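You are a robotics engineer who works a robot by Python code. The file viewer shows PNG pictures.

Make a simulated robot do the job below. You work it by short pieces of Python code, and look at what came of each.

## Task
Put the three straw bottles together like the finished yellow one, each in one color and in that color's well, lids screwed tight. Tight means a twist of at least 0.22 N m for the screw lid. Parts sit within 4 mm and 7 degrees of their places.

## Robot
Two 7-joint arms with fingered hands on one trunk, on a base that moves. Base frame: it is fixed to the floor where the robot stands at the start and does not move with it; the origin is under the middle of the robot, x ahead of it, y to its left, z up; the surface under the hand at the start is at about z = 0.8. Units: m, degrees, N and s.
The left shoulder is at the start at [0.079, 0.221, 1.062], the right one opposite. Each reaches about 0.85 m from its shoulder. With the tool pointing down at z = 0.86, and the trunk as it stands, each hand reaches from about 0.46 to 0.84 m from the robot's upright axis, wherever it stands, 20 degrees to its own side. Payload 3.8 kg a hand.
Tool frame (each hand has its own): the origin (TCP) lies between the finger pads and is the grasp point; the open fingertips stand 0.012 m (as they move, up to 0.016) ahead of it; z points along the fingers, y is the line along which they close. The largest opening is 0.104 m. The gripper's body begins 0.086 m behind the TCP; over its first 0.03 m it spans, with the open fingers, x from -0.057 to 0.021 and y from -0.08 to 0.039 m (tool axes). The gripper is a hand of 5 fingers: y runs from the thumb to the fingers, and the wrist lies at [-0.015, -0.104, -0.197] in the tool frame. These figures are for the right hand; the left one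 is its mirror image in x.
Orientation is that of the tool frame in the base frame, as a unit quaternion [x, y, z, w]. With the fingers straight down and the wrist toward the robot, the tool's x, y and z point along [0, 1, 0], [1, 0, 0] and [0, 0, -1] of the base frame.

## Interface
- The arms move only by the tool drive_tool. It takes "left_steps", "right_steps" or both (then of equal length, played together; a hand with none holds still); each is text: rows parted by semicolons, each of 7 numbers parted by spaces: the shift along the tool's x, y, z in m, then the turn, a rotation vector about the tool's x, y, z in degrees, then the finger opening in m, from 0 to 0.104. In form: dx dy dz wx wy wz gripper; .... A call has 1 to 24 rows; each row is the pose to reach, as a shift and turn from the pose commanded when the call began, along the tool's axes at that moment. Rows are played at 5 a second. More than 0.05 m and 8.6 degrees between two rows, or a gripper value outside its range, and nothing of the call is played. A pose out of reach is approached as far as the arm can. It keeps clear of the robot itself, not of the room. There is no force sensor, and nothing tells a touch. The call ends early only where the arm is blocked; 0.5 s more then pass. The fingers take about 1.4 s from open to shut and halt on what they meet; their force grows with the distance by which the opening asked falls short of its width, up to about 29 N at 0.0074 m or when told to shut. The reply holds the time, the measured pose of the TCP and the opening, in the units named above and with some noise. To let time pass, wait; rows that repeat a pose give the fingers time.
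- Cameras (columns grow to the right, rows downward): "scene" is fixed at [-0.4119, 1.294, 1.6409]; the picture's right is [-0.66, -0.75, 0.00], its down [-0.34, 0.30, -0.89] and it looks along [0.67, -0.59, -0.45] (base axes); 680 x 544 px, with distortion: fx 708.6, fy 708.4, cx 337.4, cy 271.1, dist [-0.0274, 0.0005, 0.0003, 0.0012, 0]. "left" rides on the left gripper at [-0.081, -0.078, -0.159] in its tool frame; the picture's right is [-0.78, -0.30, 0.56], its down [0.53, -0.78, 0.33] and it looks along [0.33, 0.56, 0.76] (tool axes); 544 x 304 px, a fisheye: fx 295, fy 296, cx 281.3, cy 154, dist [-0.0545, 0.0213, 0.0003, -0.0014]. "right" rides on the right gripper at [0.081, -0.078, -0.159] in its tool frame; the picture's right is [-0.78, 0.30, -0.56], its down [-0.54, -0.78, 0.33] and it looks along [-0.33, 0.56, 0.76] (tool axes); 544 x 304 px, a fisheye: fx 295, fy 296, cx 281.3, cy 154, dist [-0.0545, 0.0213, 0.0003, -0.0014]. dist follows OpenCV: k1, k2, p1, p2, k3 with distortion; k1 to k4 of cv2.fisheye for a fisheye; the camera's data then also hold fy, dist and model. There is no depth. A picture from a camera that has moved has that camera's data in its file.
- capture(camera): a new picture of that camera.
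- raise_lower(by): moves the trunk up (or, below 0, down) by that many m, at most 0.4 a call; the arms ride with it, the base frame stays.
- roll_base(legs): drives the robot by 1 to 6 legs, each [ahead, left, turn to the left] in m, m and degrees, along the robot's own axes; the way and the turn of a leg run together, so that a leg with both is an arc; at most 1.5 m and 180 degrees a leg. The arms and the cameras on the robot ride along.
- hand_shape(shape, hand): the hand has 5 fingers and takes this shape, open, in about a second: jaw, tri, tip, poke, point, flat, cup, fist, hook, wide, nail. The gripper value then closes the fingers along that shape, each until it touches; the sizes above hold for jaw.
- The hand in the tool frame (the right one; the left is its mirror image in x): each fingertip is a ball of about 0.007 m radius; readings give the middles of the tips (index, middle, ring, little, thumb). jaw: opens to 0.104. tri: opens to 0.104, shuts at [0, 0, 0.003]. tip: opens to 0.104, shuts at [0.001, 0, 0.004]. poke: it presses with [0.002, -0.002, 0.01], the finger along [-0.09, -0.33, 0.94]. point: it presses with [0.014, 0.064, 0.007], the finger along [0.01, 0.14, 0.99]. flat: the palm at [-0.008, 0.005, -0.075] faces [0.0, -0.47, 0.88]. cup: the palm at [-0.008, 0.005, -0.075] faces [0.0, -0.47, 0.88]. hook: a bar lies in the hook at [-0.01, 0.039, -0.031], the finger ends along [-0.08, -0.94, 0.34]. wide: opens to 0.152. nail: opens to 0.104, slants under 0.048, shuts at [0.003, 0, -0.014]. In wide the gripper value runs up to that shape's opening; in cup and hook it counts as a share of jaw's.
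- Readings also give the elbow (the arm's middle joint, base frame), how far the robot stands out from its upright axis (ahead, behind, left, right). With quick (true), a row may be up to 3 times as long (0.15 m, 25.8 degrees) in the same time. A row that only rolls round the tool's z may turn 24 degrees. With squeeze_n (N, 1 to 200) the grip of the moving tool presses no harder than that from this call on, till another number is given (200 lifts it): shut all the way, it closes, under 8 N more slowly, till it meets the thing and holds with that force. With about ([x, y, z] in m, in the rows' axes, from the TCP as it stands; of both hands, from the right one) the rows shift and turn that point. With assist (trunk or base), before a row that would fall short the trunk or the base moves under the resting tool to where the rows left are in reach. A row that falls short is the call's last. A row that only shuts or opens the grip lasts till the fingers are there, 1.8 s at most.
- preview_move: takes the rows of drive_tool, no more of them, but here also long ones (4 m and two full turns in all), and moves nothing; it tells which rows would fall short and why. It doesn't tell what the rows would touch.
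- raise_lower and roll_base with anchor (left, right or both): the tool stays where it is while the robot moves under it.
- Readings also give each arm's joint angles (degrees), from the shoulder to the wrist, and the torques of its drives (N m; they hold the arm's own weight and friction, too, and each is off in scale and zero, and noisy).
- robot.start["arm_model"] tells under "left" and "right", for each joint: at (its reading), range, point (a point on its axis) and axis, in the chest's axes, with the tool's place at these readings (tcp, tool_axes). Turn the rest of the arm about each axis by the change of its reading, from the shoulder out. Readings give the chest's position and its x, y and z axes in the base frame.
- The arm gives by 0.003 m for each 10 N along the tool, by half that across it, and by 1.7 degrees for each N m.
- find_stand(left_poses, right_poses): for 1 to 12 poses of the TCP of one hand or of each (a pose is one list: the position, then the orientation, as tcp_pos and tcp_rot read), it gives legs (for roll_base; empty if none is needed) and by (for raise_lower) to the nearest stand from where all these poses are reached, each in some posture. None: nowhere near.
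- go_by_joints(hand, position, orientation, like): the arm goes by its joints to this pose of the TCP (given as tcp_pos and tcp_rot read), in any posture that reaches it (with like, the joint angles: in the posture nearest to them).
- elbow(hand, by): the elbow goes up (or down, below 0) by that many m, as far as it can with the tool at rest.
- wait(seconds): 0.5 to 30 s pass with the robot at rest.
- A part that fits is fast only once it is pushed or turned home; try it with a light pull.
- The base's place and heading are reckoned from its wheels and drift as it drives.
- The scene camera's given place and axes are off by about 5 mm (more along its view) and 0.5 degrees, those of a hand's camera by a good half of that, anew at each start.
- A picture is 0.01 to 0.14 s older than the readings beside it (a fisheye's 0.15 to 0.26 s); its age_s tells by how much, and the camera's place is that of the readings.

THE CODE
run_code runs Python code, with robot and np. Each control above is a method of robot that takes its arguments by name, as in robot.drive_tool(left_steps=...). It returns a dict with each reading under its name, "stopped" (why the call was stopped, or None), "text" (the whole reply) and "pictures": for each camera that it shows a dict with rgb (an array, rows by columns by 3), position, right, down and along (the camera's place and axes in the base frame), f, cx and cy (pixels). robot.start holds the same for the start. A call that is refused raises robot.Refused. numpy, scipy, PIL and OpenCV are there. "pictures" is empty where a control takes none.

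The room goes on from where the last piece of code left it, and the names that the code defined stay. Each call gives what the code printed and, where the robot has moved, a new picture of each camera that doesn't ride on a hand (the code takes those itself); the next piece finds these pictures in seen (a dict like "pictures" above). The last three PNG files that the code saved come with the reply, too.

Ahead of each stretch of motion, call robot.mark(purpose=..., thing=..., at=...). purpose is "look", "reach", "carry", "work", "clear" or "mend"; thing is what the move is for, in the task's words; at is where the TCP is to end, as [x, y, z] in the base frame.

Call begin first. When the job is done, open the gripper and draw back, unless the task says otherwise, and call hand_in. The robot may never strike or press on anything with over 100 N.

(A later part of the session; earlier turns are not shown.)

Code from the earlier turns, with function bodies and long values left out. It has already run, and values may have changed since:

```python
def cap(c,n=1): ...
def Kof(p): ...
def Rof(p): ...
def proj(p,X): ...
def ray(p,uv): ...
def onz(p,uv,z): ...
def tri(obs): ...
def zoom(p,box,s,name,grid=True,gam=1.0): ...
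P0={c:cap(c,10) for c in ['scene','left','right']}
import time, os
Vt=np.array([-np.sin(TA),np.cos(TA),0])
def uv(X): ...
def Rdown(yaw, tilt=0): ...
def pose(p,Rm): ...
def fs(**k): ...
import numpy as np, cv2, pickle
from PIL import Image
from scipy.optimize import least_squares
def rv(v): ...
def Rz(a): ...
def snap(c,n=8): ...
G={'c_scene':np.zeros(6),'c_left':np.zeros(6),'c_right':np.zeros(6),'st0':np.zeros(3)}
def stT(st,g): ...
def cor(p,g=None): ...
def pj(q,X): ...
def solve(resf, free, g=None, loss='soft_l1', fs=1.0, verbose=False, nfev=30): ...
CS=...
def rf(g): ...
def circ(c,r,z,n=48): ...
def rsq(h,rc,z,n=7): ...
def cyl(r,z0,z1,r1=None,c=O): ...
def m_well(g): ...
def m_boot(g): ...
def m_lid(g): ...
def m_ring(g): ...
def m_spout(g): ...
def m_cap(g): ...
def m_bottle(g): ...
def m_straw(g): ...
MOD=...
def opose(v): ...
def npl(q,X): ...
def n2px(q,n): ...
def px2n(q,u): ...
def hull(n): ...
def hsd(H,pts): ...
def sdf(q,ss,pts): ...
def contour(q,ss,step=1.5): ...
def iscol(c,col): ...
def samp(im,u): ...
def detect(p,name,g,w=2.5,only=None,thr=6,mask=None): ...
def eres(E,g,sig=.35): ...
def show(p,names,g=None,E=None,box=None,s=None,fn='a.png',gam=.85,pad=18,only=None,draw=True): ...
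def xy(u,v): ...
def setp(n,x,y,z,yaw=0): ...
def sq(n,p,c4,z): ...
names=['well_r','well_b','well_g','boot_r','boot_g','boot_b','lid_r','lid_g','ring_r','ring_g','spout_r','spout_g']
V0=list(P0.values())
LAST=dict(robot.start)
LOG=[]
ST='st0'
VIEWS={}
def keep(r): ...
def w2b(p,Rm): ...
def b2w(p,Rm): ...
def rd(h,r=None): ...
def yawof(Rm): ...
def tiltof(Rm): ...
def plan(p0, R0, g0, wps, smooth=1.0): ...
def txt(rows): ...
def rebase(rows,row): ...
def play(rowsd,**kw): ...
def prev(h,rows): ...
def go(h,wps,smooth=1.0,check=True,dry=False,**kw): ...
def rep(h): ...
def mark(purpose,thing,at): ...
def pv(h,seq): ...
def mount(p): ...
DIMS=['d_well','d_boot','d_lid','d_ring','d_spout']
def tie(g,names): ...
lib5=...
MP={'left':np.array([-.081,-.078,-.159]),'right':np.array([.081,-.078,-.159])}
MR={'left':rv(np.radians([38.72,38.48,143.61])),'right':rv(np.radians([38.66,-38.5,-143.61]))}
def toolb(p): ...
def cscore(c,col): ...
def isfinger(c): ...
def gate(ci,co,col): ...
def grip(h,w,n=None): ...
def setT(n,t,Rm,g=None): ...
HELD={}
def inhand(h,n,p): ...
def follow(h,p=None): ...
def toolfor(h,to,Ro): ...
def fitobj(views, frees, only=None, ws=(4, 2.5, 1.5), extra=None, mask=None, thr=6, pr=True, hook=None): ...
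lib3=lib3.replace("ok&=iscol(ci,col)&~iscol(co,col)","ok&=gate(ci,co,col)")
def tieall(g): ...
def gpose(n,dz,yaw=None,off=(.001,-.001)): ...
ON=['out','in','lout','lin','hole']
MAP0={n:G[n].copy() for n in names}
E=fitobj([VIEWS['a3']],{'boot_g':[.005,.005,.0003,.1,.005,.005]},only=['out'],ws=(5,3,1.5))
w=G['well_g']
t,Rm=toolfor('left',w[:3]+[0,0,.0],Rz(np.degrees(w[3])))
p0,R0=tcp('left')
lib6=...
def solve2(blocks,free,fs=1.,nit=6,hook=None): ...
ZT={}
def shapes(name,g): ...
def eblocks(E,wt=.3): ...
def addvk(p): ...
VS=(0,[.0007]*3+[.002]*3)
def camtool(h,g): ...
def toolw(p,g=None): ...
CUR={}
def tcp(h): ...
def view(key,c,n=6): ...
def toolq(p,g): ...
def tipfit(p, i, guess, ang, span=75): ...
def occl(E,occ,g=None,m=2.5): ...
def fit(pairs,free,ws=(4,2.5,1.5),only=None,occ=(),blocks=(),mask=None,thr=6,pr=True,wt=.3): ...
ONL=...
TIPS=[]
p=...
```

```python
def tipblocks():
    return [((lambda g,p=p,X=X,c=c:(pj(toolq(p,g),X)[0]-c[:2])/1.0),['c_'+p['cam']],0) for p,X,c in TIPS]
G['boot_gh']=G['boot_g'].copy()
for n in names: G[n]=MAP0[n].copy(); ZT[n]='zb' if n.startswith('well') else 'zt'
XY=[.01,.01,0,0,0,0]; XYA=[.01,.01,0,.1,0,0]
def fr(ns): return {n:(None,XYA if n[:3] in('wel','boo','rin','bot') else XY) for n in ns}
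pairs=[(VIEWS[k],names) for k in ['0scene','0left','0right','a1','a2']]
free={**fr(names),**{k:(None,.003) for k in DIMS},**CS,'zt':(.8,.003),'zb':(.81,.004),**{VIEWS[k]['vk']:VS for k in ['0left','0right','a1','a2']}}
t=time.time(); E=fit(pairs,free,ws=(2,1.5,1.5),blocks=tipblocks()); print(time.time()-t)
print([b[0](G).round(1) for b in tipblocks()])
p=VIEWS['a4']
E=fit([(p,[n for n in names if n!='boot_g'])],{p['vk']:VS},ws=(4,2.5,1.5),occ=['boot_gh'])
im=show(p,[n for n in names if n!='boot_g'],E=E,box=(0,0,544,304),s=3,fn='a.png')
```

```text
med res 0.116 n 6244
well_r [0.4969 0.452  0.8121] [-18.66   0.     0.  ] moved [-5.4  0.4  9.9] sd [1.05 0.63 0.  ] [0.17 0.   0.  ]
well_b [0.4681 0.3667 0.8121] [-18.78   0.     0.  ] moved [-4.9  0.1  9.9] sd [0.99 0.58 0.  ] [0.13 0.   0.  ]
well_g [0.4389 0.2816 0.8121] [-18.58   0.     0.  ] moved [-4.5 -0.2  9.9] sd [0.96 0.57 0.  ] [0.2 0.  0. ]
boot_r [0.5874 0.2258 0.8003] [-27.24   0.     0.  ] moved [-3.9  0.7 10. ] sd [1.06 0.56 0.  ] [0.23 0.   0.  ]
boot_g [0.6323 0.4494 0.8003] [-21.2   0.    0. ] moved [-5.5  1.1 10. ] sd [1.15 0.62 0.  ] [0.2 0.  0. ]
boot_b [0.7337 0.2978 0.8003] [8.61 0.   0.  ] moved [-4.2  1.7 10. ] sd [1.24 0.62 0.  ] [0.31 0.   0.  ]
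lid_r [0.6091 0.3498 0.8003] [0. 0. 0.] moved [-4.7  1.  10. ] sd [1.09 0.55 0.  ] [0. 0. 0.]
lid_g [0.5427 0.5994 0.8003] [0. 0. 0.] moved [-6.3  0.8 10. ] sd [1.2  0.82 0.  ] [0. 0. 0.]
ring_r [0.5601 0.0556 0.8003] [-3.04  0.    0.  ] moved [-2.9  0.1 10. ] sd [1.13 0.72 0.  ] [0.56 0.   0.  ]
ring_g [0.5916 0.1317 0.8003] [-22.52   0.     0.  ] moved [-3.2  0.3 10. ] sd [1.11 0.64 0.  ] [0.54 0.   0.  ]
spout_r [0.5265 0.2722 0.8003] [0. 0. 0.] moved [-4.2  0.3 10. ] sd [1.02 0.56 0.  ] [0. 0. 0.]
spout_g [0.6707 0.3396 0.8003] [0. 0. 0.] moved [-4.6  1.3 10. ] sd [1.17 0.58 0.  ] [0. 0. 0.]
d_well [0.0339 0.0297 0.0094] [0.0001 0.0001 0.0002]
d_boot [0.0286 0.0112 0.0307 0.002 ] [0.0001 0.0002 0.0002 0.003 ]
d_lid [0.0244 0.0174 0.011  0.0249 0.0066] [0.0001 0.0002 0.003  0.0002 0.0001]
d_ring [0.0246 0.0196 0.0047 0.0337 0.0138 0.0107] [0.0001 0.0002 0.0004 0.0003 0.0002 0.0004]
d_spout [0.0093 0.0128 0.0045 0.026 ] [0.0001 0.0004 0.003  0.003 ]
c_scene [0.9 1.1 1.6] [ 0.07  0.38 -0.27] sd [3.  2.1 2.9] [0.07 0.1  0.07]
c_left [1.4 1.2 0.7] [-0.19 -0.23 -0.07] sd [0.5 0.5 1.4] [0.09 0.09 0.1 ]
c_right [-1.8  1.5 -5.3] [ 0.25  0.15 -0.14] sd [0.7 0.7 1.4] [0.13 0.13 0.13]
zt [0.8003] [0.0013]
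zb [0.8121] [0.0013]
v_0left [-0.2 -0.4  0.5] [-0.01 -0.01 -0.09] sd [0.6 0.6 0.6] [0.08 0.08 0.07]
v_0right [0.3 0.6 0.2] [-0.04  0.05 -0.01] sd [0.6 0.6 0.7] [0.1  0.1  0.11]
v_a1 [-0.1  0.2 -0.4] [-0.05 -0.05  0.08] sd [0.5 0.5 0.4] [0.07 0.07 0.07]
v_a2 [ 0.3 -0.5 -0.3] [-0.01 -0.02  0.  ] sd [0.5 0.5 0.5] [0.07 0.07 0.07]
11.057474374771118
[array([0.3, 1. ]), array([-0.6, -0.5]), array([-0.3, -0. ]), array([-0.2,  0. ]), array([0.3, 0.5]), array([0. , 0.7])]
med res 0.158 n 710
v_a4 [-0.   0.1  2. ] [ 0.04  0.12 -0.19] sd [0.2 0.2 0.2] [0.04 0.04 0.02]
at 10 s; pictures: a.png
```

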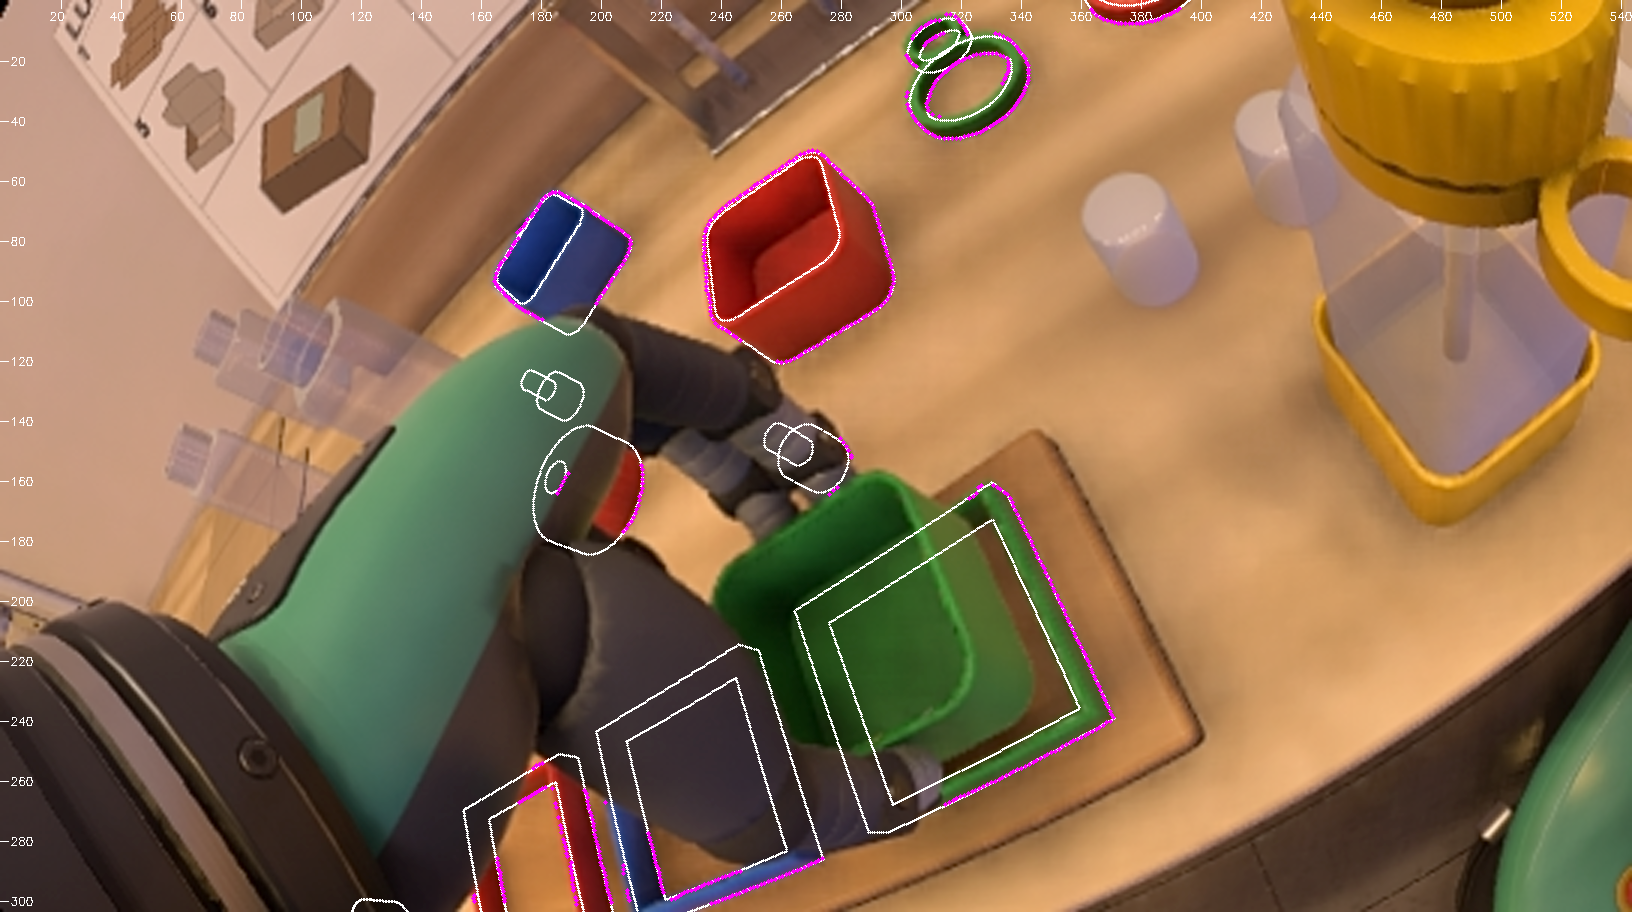

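```python
p=VIEWS['a4']
pairs=[(VIEWS[k],names) for k in ['0scene','0left','0right','a1','a2']]+[(p,['well_r','well_b','well_g','boot_r','boot_b','ring_g','ring_r'])]
free[p['vk']]=VS
E=fit(pairs,free,ws=(1.5,1.5),blocks=tipblocks(),pr=False)
for k in ['c_left','c_right','v_a1','v_a2','v_a4','zt','zb','well_g','well_b','well_r']: print(k,G[k])
# in hand at the grasp
G[VIEWS['a3']['vk']]=G['v_a2'].copy()
G['boot_gh']=G['boot_g'].copy()
E=fit([(VIEWS['a3'],['boot_gh'])],{'boot_gh':(None,[.005,.005,.0003,.1,.005,.005])},ws=(5,3,1.5)); inhand('left','boot_gh',VIEWS['a3'])
follow('left',p)
E=fit([(p,['boot_gh'])],{'boot_gh':(None,[.003,.003,.001,.05,.03,.03])},ws=(4,2.5,1.5)); inhand('left','boot_gh',p)
print(G['boot_gh']-G['well_g'])
im=show(p,['boot_gh','well_g'],E=E,fn='a.png')
```

```text
c_left [ 0.0016  0.0011 -0.0005 -0.0026 -0.0031 -0.002 ]
c_right [-0.0017  0.0021 -0.0056  0.0029  0.0029 -0.0025]
v_a1 [-0.      0.0002 -0.0008 -0.0008 -0.0012  0.002 ]
v_a2 [ 0.0003 -0.0003 -0.0007 -0.0001 -0.001   0.0008]
v_a4 [-0.      0.0002  0.0014  0.0001  0.0016 -0.0022]
zt [0.8006]
zb [0.8123]
well_g [ 0.4382  0.2814  0.8123 -0.3262  0.      0.    ]
well_b [ 0.4673  0.3666  0.8123 -0.3271  0.      0.    ]
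well_r [ 0.4962  0.4519  0.8123 -0.3254  0.      0.    ]
med res 0.092 n 134
boot_gh [0.6292 0.4501 0.8007] [-21.13  -0.07   0.04] moved [-2.4  0.8  0.1] sd [0.15 0.08 0.21] [0.27 0.24 0.26]
in hand boot_gh [ 0.0004 -0.0048  0.0224] yaw 0.45 axis [-0.07  0.32]
med res 0.179 n 80
boot_gh [0.4382 0.282  0.8362] [-19.17  -0.4   -0.24] moved [ 1.9 -0.4  0.2] sd [0.66 0.21 0.7 ] [0.56 0.68 0.88]
in hand boot_gh [ 0.0007 -0.003   0.0223] yaw -0.22 axis [ 0.46 -0.03]
[-0.      0.0006  0.0239 -0.0084 -0.0069 -0.0041]
at 10 s; pictures: a.png
```

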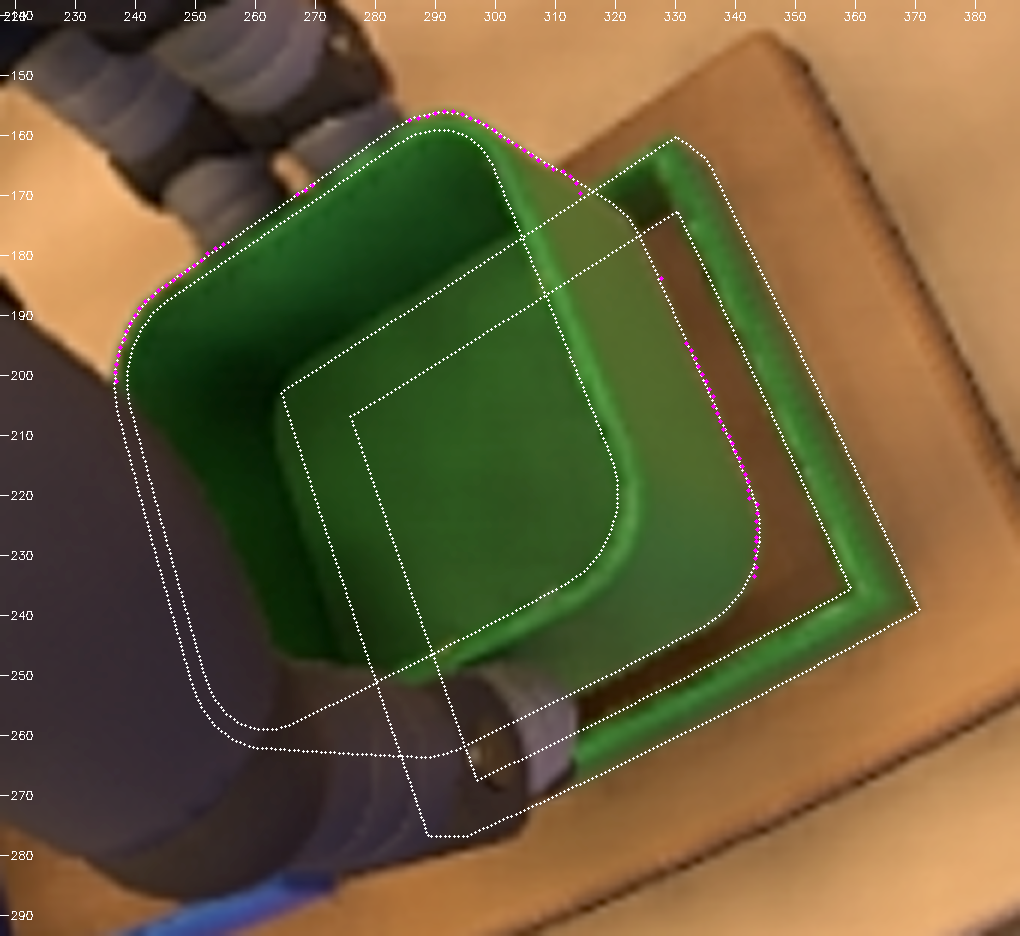

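```python
def lower(h,to,Ro,v=.04,lead=.35):
    t,Rm=toolfor(h,to,Ro); p0,R0=tcp(h); mid=t.copy(); mid[2]=p0[2]+(t[2]-p0[2])*lead
    return go(h,[(mid,Rm,None,v),(t,Rm,None,v)])
w=G['well_g']; mark('carry','green boot',w[:3]+[0,0,.022])
lower('left',w[:3],Rz(np.degrees(w[3])))
p=view('a5','left'); follow('left',p)
STAT=['well_r','well_b','well_g','boot_r','boot_b','ring_g','ring_r']
E=fit([(p,STAT)],{p['vk']:VS},occ=['boot_gh']); follow('left',p)
E+=fit([(p,['boot_gh'])],{'boot_gh':(None,[.003,.003,.002,.05,.03,.03])}); inhand('left','boot_gh',p); print(G['boot_gh']-G['well_g'])
im=show(p,['boot_gh','well_g'],E=E,fn='a.png')
im=show(view('r5','right'),['boot_gh','well_g'],fn='b.png')
```

```text
left t=11.5 tcp [0.4427 0.2792 0.8372] yaw -18.64 tilt [0.32 0.37] grip 0.0504 q [58.9, 97.3, -52.3, 136.0, 70.1, -47.8, 30.3] tq [3.07, 5.95, 3.97, -0.14, -0.21, 0.08, -0.01]
med res 0.133 n 669
v_a5 [-0.8 -0.8  0.1] [ 0.2   0.05 -0.05] sd [0.1 0.2 0.2] [0.03 0.04 0.02]
med res 0.170 n 38
boot_gh [0.4383 0.281  0.8167] [-19.45   2.    -1.24] moved [-0.7  0.2  1.6] sd [1.31 0.73 1.44] [0.91 1.23 1.56]
in hand boot_gh [ 0.0006 -0.0037  0.0206] yaw -0.91 axis [-1.71 -0.49]
[ 0.0001 -0.0004  0.0044 -0.0133  0.035  -0.0216]
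at 12 s; pictures: scene, a.png, b.png
```

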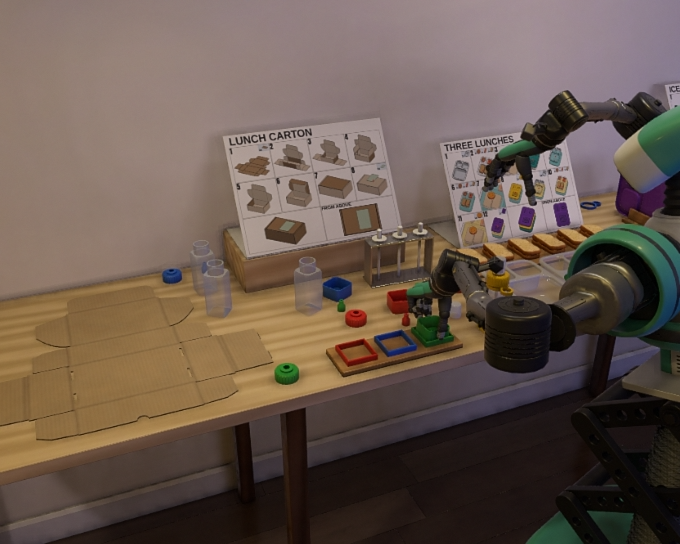

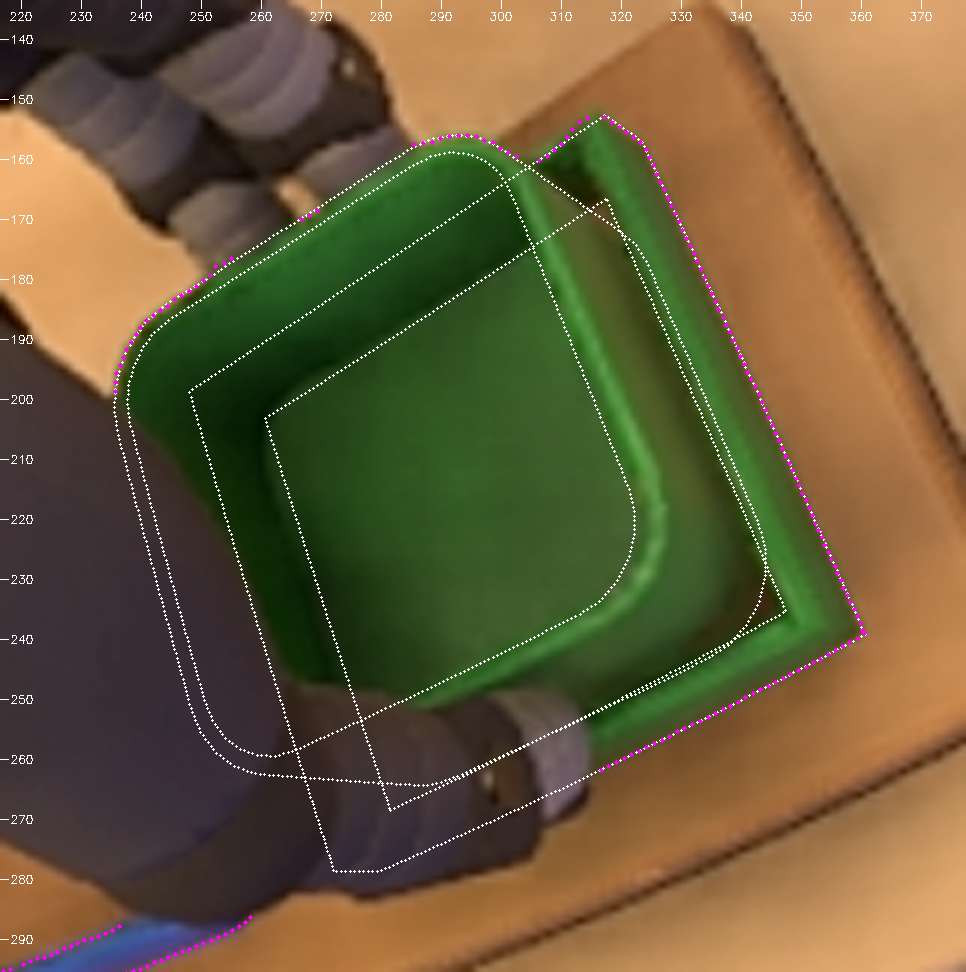

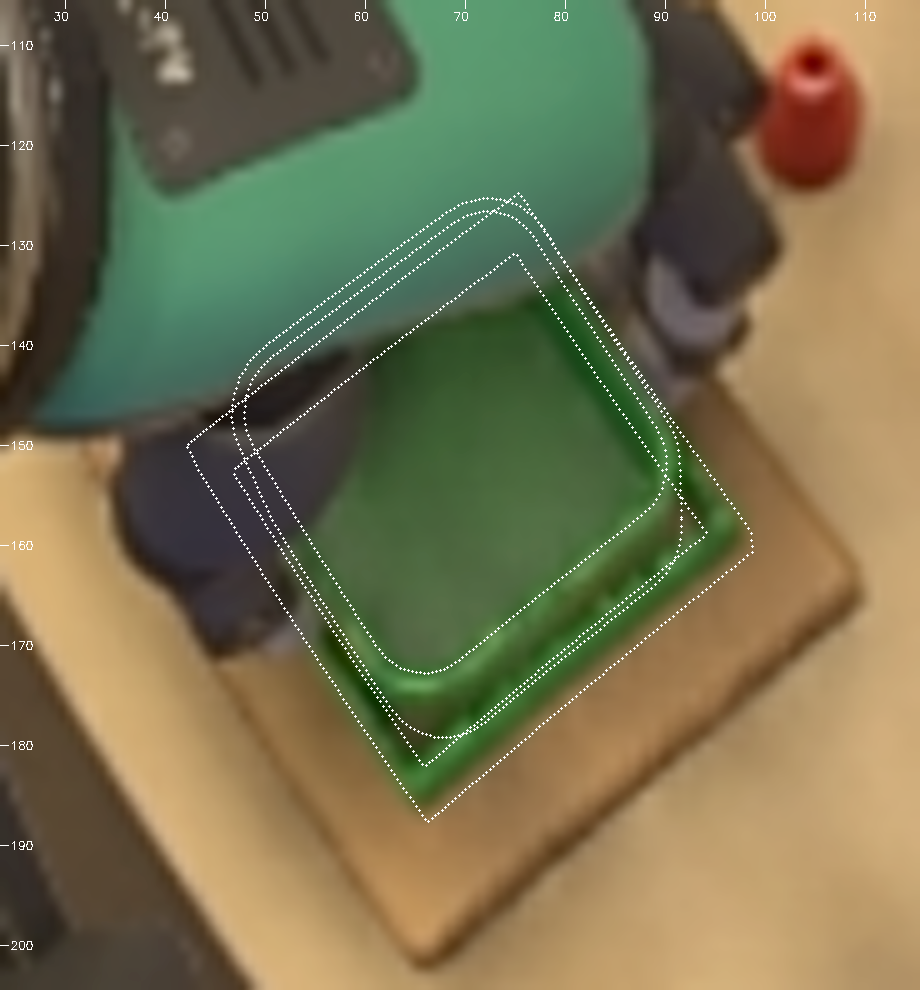

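```python
def m_boot(g):
    w,rc,h,t=g['d_boot']
    return [('out',[np.vstack([rsq(w,rc,0),rsq(w,rc,h)])],1),('rim',[rsq(w-t,max(rc-t,.001),h)],0),('floor',[rsq(w-.003,rc-.003,.003)],0)]
MOD['boot']=m_boot
a=zoom(VIEWS['a4'],(225,140,375,280),6,None,gam=.7);b=zoom(VIEWS['a5'],(225,140,375,280),6,None,gam=.7)
Image.fromarray(np.hstack([a,b])).save('a.png')
s5=view('s5','scene',16); a=zoom(s5,(400,295,470,355),12,None,gam=.7); b=zoom(VIEWS['r5'],(35,125,105,195),10,None,gam=.7)
Image.fromarray(np.hstack([a[:700],b[:700]])).save('b.png')
print(LOG[-2]['left_fingertips'],LOG[-1]['left_fingertips'],VIEWS['r5']['position']-VIEWS['0right']['position'],LAST['chest position'],LAST['chest axes'],LAST['robot x, y, heading'])
print(LOG[-2]['left_tcp_pos'],LOG[-1]['left_tcp_pos'],toolb(VIEWS['a4'])[0],toolb(VIEWS['a5'])[0],toolw(VIEWS['a4'])[0],toolw(VIEWS['a5'])[0])
```

```text
[[-0.009, 0.0302, 0.0039], [0.0098, 0.0299, 0.0037], [0.0249, -0.0054, -0.0662], [0.0376, -0.0053, -0.0713], [0.0, -0.0368, 0.0029]] [[-0.0093, 0.0299, 0.0041], [0.0098, 0.0299, 0.0037], [0.0249, -0.0054, -0.0662], [0.0376, -0.0053, -0.0713], [0.0, -0.0368, 0.0029]] [-0.0009  0.0012 -0.0012] [0.0395, 0.0003, 1.072] [[0.9702, 0.0001, -0.2423], [-0.0001, 1.0, 0.0001], [0.2423, -0.0001, 0.9702]] [-0.0012, 0.0013, -0.2]
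[0.4403, 0.2797, 0.8568] [0.4429, 0.2783, 0.8363] [0.4405 0.28   0.857 ] [0.4427 0.2792 0.8372] [0.4406 0.2804 0.8585] [0.4415 0.279  0.8373]
at 12 s; pictures: a.png, b.png
```

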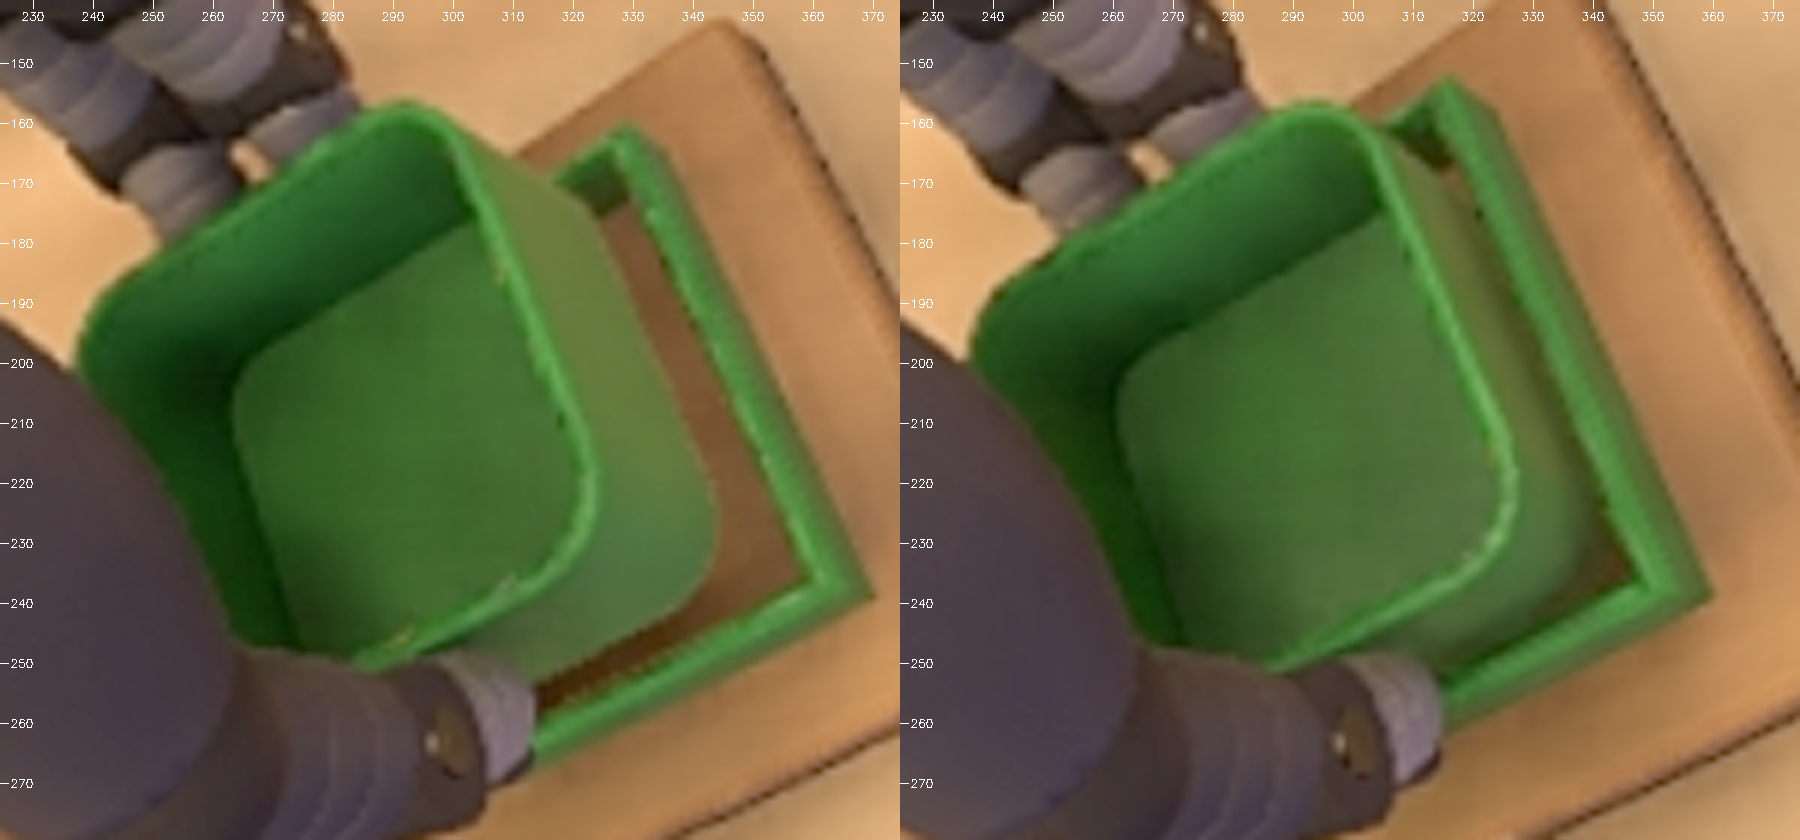

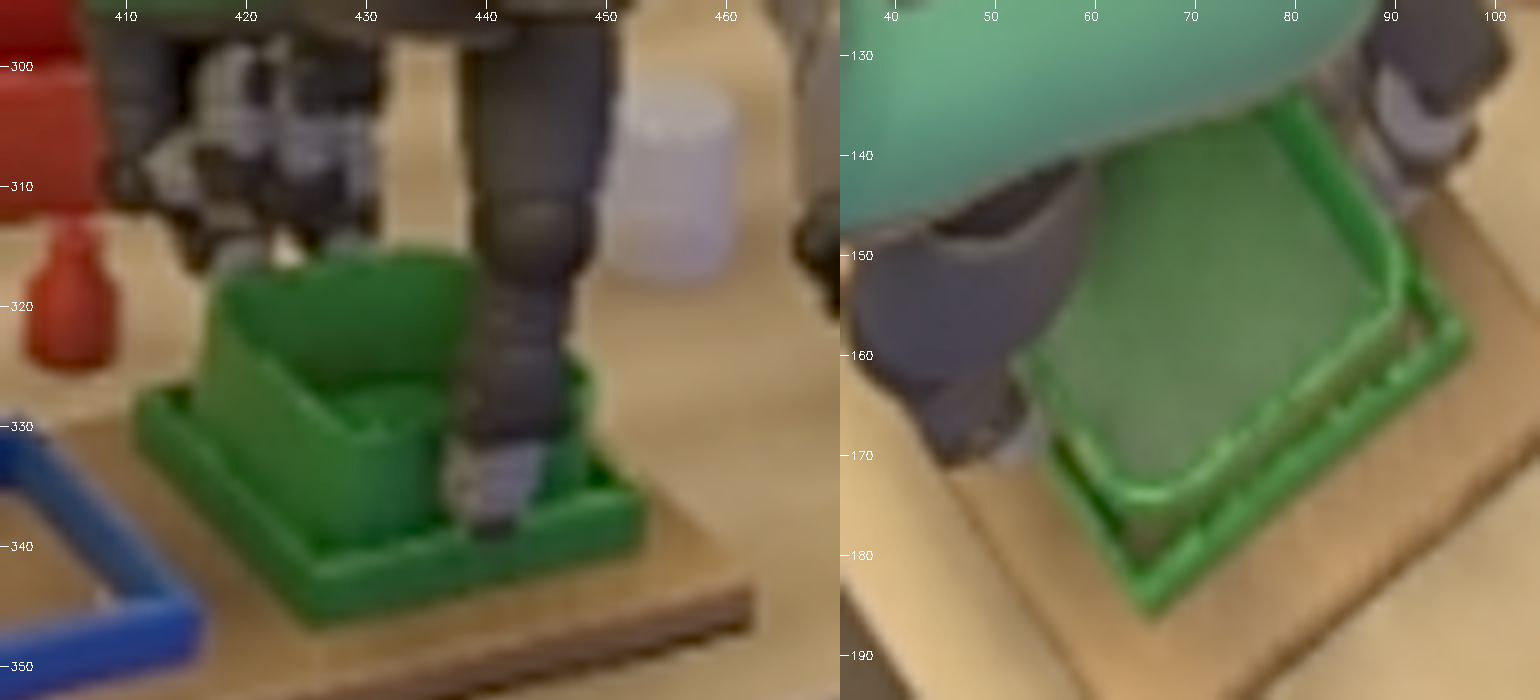

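```python
def m_boot(g):
    w,rc,h,t=g['d_boot'][:4]; wf,zf,hr=g['d_boot'][4:]
    return [('out',[np.vstack([rsq(w,rc,0),rsq(w,rc,h)])],1),('rim',[rsq(w-t,max(rc-t,.001),hr)],0),('floor',[rsq(wf,rc-.003,zf)],0)]
MOD['boot']=m_boot
G['d_boot']=np.r_[G['d_boot'][:3],.0012,.0258,.003,.0307]
src=lib3[lib3.index('def detect'):lib3.index('def eres')]
src=src.replace("gr=np.linalg.norm(pr[:,4:]-pr[:,:-4],axis=2); tt=t[2:-2]","""gr=np.linalg.norm(pr[:,4:]-pr[:,:-4],axis=2); tt=t[2:-2]
        if sn in RIDGE:
            lu=lambda k:np.mean([samp(im,(U[:,2:-2]+k*un[:,None]+m*tg[:,None])*3+1).sum(-1) for m in(-.7,0,.7)],0)
            l0=lu(0); gr=(l0-.5*(lu(-2)+lu(2)))/2""")
src=src.replace("if mask is not None:","""if sn in('rim','floor'):
            c0=samp(im,ue*3+1); ok&=(cscore(c0,col)>{'r':.55,'g':.42,'b':.4,'y':-.2}[col])
            Cc=q['position']-np.mean(ss[0],0); cn=npl(q,np.mean(ss[0],0)[None]+np.array([Cc[0],Cc[1],0])*.02)-npl(q,np.mean(ss[0],0)[None]); near=nn@cn[0]/np.linalg.norm(cn)
            ok&=(near>.15) if sn=='rim' else (near<-.15)&(sdf(q,shapes(name,g)['rim'][0],n)*sc<-5)
        if mask is not None:""")
RIDGE={'rim','mouthr'}
exec(src); DETSRC=src
B3={'boot':['out','rim','floor']}
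E=fit([(VIEWS[k],['boot_g','boot_r','boot_b']) for k in ['a1','a2','0right']],{'d_boot':(None,[0,0,0,.002,.002,.002,.002])},only=B3,ws=(3,2,1.5))
a=show(VIEWS['a2'],['boot_g'],E=E,fn=None,box=(225,140,375,280),s=6)
p=VIEWS['a4']; follow('left',p)
E=fit([(p,['boot_gh'])],{'boot_gh':(None,[.003,.003,.003,.05,.1,.1])},only=B3,ws=(3,2,1.5)); inhand('left','boot_gh',p); print(uv(G['boot_gh'][:3])-uv(G['well_g'][:3]))
b=show(p,['boot_gh','well_g'],E=E,fn=None,box=(225,140,375,280),s=6)
p=VIEWS['a5']; follow('left',p)
E=fit([(p,['boot_gh'])],{'boot_gh':(None,[.003,.003,.003,.05,.1,.1])},only=B3,ws=(4,3,2,1.5)); inhand('left','boot_gh',p); print(uv(G['boot_gh'][:3])-uv(G['well_g'][:3]))
c=show(p,['boot_gh','well_g'],E=E,fn=None,box=(225,140,375,280),s=6)
d=show(s5,['boot_gh','well_g'],fn=None,box=(395,290,470,360),s=12)
Image.fromarray(np.hstack([a,b])).save('a.png');Image.fromarray(np.hstack([c,d])).save('b.png')
```

```text
med res 0.140 n 2345
d_boot [0.0286 0.0111 0.0308 0.0009 0.0255 0.0037 0.0307] [0.     0.     0.     0.0001 0.0002 0.0003 0.0001]
med res 0.148 n 218
boot_gh [0.4374 0.282  0.8371] [-18.88  -0.15  -0.39] moved [-0.  -0.2 -0.8] sd [0.27 0.11 0.36] [0.22 0.14 0.17]
in hand boot_gh [ 0.0004 -0.0037  0.0214] yaw 0.08 axis [ 0.18 -0.1 ]
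[-0.0009  0.0003  0.0248]
med res 0.128 n 184
boot_gh [0.4383 0.2814 0.8167] [-18.22   3.61  -2.1 ] moved [-0.   0.6  0.8] sd [0.35 0.18 0.46] [0.22 0.18 0.21]
in hand boot_gh [ 0.001  -0.0039  0.0206] yaw 0.31 axis [-3.51 -0.8 ]
[0.     0.     0.0044]
at 12 s; pictures: a.png, b.png
```

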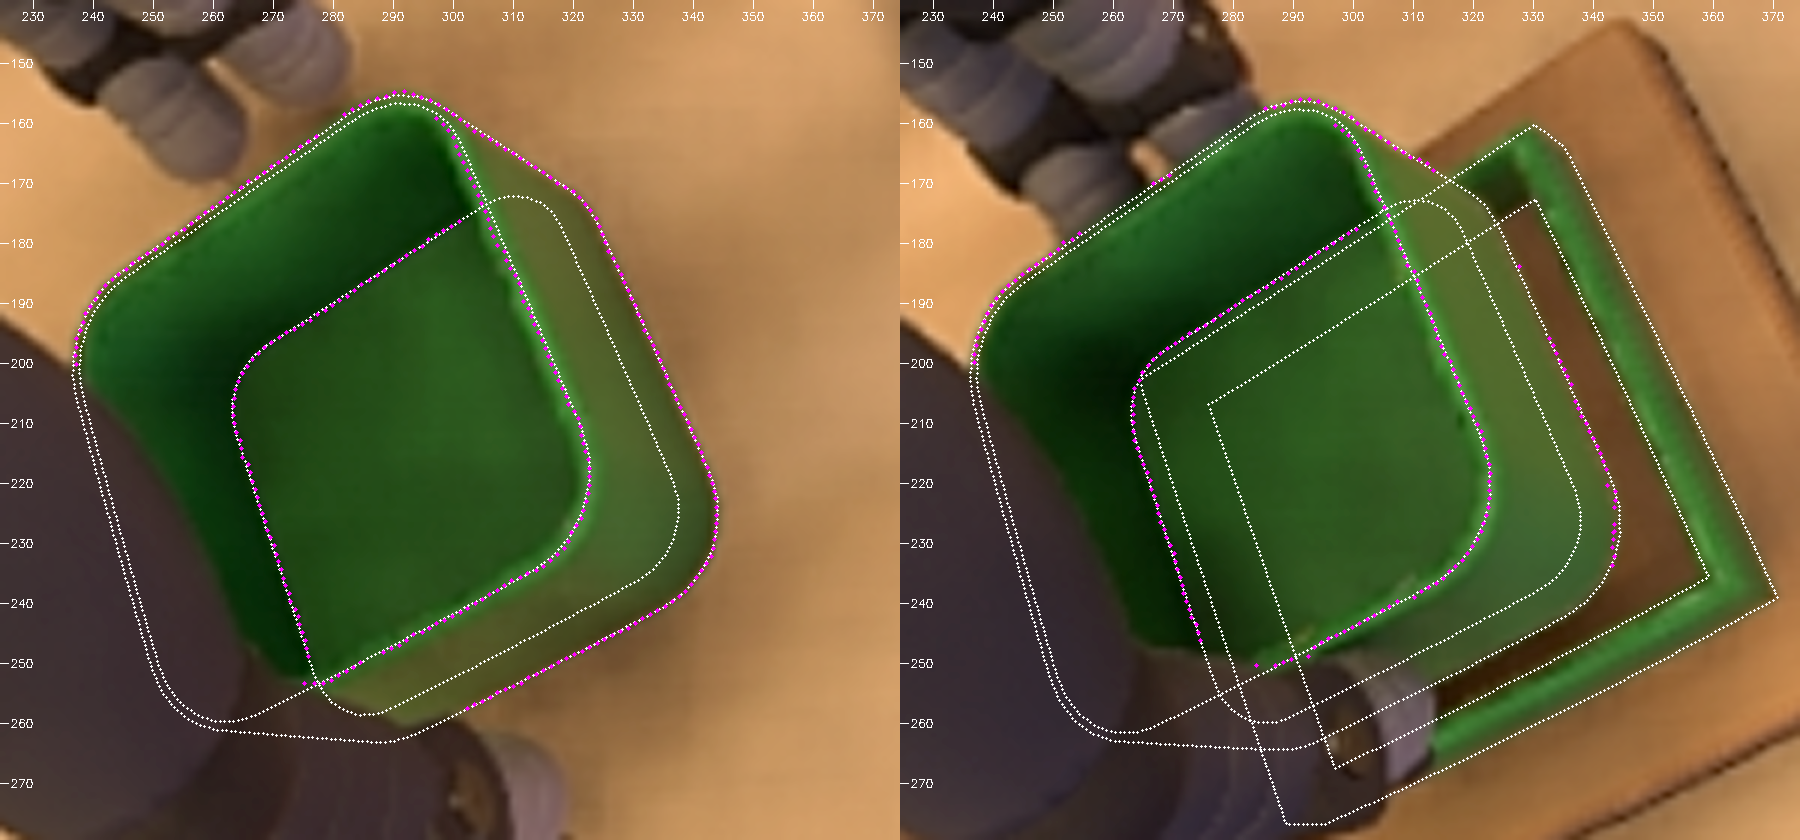

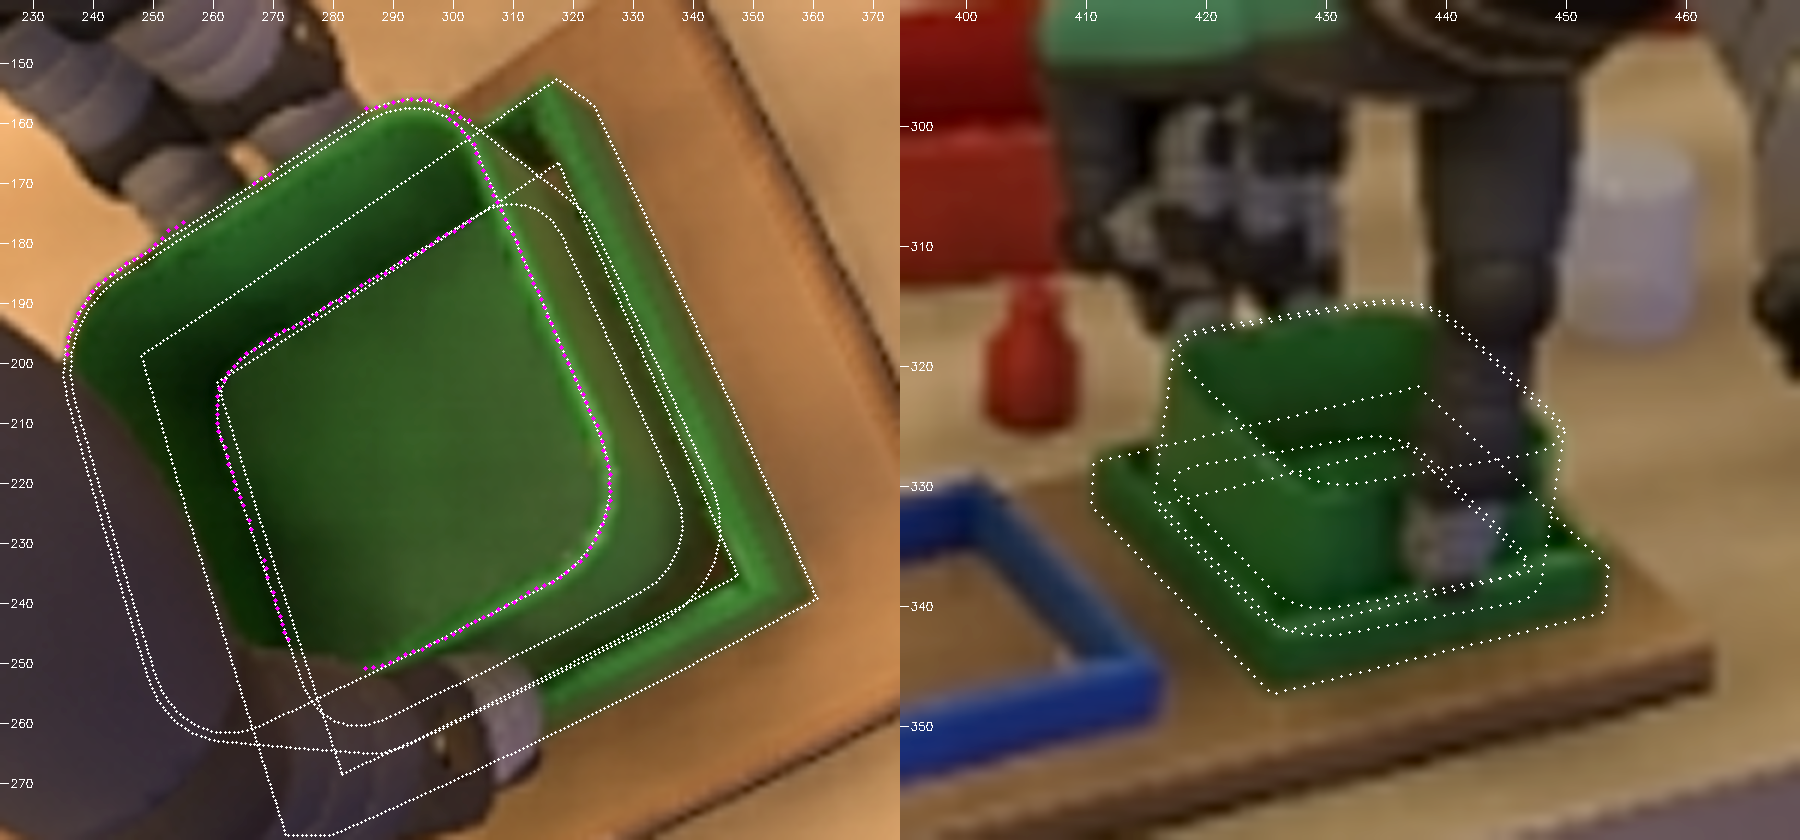

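```python
w=G['well_g']; mark('mend','green boot',w[:3]+[0,0,.021])
t1,Rm=toolfor('left',w[:3]+[0,0,.0055]-.0009*Vt,Rz(np.degrees(w[3])))
t2,Rm=toolfor('left',w[:3]+[0,0,.0015]-.0007*Vt,Rz(np.degrees(w[3])))
go('left',[(t1,Rm,None,.02,10),(t2,Rm,None,.015)])
ONL['boot']=['out','rim','floor']
def held_fit(key,h,n,stat,sig=[.003,.003,.003,.05,.1,.1],ref=None,ws=(4,2.5,1.5),fn='a.png',others=()):
    p=view(key,h); follow(h,p)
    E=fit([(p,stat)],{p['vk']:VS},occ=[n]); follow(h,p)
    E+=fit([(p,[n])],{n:(None,sig)},ws=ws); inhand(h,n,p)
    if ref: print('off',ref,'(u,v,z) mm',((uv(G[n][:3])-uv(G[ref][:3]))*1e3).round(1),'yaw',((np.degrees(G[n][3]-G[ref][3])+45)%90-45).round(2),'tilt',np.degrees(G[n][4:]).round(2))
    show(p,[n]+([ref] if ref else [])+list(others),E=E,fn=fn); return p
p=held_fit('a6','left','boot_gh',STAT,ref='well_g')
```

```text
left t=12.8 tcp [0.4441 0.28   0.8366] yaw -18.62 tilt [-1.21 -3.02] grip 0.0504 q [58.8, 97.7, -52.6, 133.7, 76.0, -45.5, 26.5] tq [1.88, 6.08, 2.9, -0.14, -0.16, -0.52, -0.06]
med res 0.139 n 786
v_a6 [-1.3 -0.5 -0.1] [ 0.14 -0.02 -0.2 ] sd [0.1 0.2 0.2] [0.03 0.04 0.02]
med res 0.124 n 192
boot_gh [0.4386 0.2816 0.8159] [-18.42   2.    -1.14] moved [-0.1  0.6  0.1] sd [0.31 0.14 0.43] [0.22 0.17 0.2 ]
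in hand boot_gh [ 0.0016 -0.0041  0.0205] yaw 0.24 axis [-5.36 -0.8 ]
off well_g (u,v,z) mm [0.3 0.3 3.6] yaw 0.27 tilt [ 2.   -1.14]
at 13 s; pictures: scene, a.png
```

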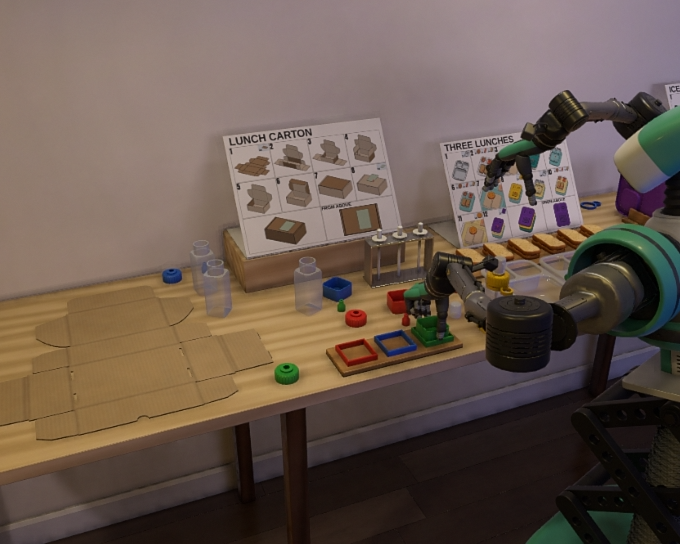

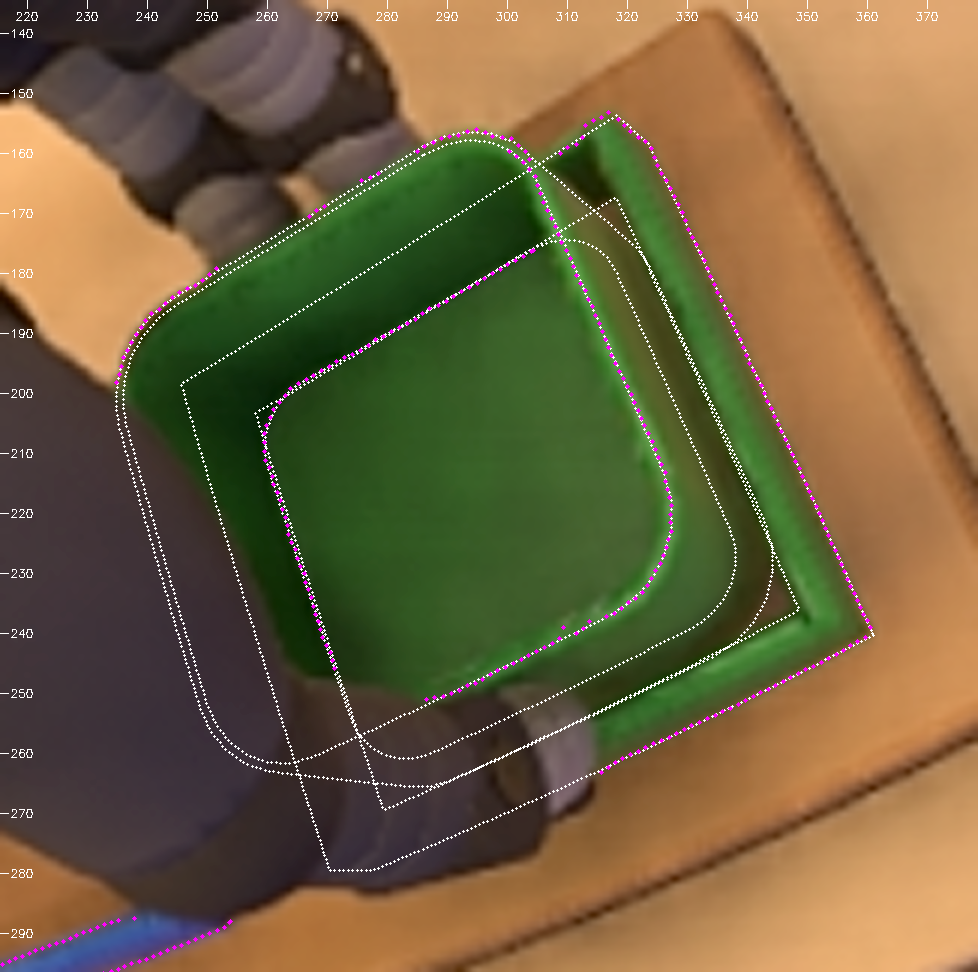

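```python
lib7=r'''
AM=robot.start['arm_model']
def fk(h,q):
    m=AM[h]; Rm=np.eye(3); t=np.zeros(3); ax=[];pt=[]
    for i in range(7):
        a=np.array(m['axis'][i]); a=a/np.linalg.norm(a); p=np.array(m['point'][i]); ax.append(Rm@a); pt.append(Rm@p+t)
        Ri=rv(a*np.radians(q[i]-m['at'][i])); t=t+Rm@(p-Ri@p); Rm=Rm@Ri
    return Rm@np.array(m['tcp'])+t, Rm@np.array(m['tool_axes']).T, np.array(ax), np.array(pt)
def fkb(h,r,q=None):
    C=np.array(r['chest axes']).T; c=np.array(r['chest position']); p,Rm,ax,pt=fk(h,r[h+'_joint angles'] if q is None else q)
    return C@p+c,C@Rm,ax@C.T,pt@C.T+c
def jac(h,r,q=None):
    p,Rm,ax,pt=fkb(h,r,q); return np.vstack([np.cross(ax,p-pt).T,ax.T])
'''
exec(lib7)
for r in LOG[-3:]:
    p,Rm,ax,pt=fkb('left',r); print(p,r['left_tcp_pos'],pt[3],r['left_elbow'])
t0=np.array(LOG[-3]['left_joint torques'])
for r in LOG[-2:]:
    J=jac('left',r); d=np.array(r['left_joint torques'])-t0
    W=1/np.array([.6,.6,.5,.4,.08,.08,.04])
    F=-np.linalg.solve((J*W)@(J*W).T+np.diag([1/30**2]*3+[1/.3**2]*3),(J*W)@(d*W)); print(d,'F uvz',uv(F[:3]),'M uvz',uv(F[3:]))
print(J.round(3))
s6=view('s6','scene',16); a=show(s6,['boot_gh','well_g'],fn=None,box=(395,290,470,360),s=12); b=zoom(VIEWS['a6'],(225,140,375,280),6,None,gam=.5)
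Image.fromarray(np.hstack([a,b])).save('a.png')
```

```text
[0.4412 0.2783 0.8572] [0.4403, 0.2797, 0.8568] [0.0765 0.512  1.0899] [0.0782, 0.5155, 1.0895]
[0.4417 0.2791 0.8379] [0.4429, 0.2783, 0.8363] [0.0811 0.5139 1.0853] [0.0809, 0.5138, 1.0816]
[0.443  0.2799 0.8372] [0.4434, 0.279, 0.8367] [0.0796 0.5134 1.0868] [0.0783, 0.5095, 1.0857]
[-2.56  0.88 -2.58  0.4   0.07 -0.65 -0.01] F uvz [1.3727 0.0575 6.2583] M uvz [-0.0976  0.2673 -0.1365]
[-3.75  1.01 -3.65  0.4   0.12 -1.25 -0.06] F uvz [ 3.0684 -0.1741  8.254 ] M uvz [-0.0542  0.1982 -0.135 ]
[[ 0.226 -0.041  0.229 -0.251 -0.11   0.134  0.   ]
 [-0.     0.417 -0.014 -0.394 -0.138 -0.143 -0.037]
 [ 0.365  0.042  0.367  0.003 -0.01   0.104  0.011]
 [-0.     0.71   0.094 -0.139 -0.778 -0.628 -0.554]
 [-1.    -0.    -0.991  0.082  0.608 -0.747  0.233]
 [-0.001  0.705 -0.096 -0.987  0.16  -0.218  0.799]]
at 13 s; pictures: a.png
```

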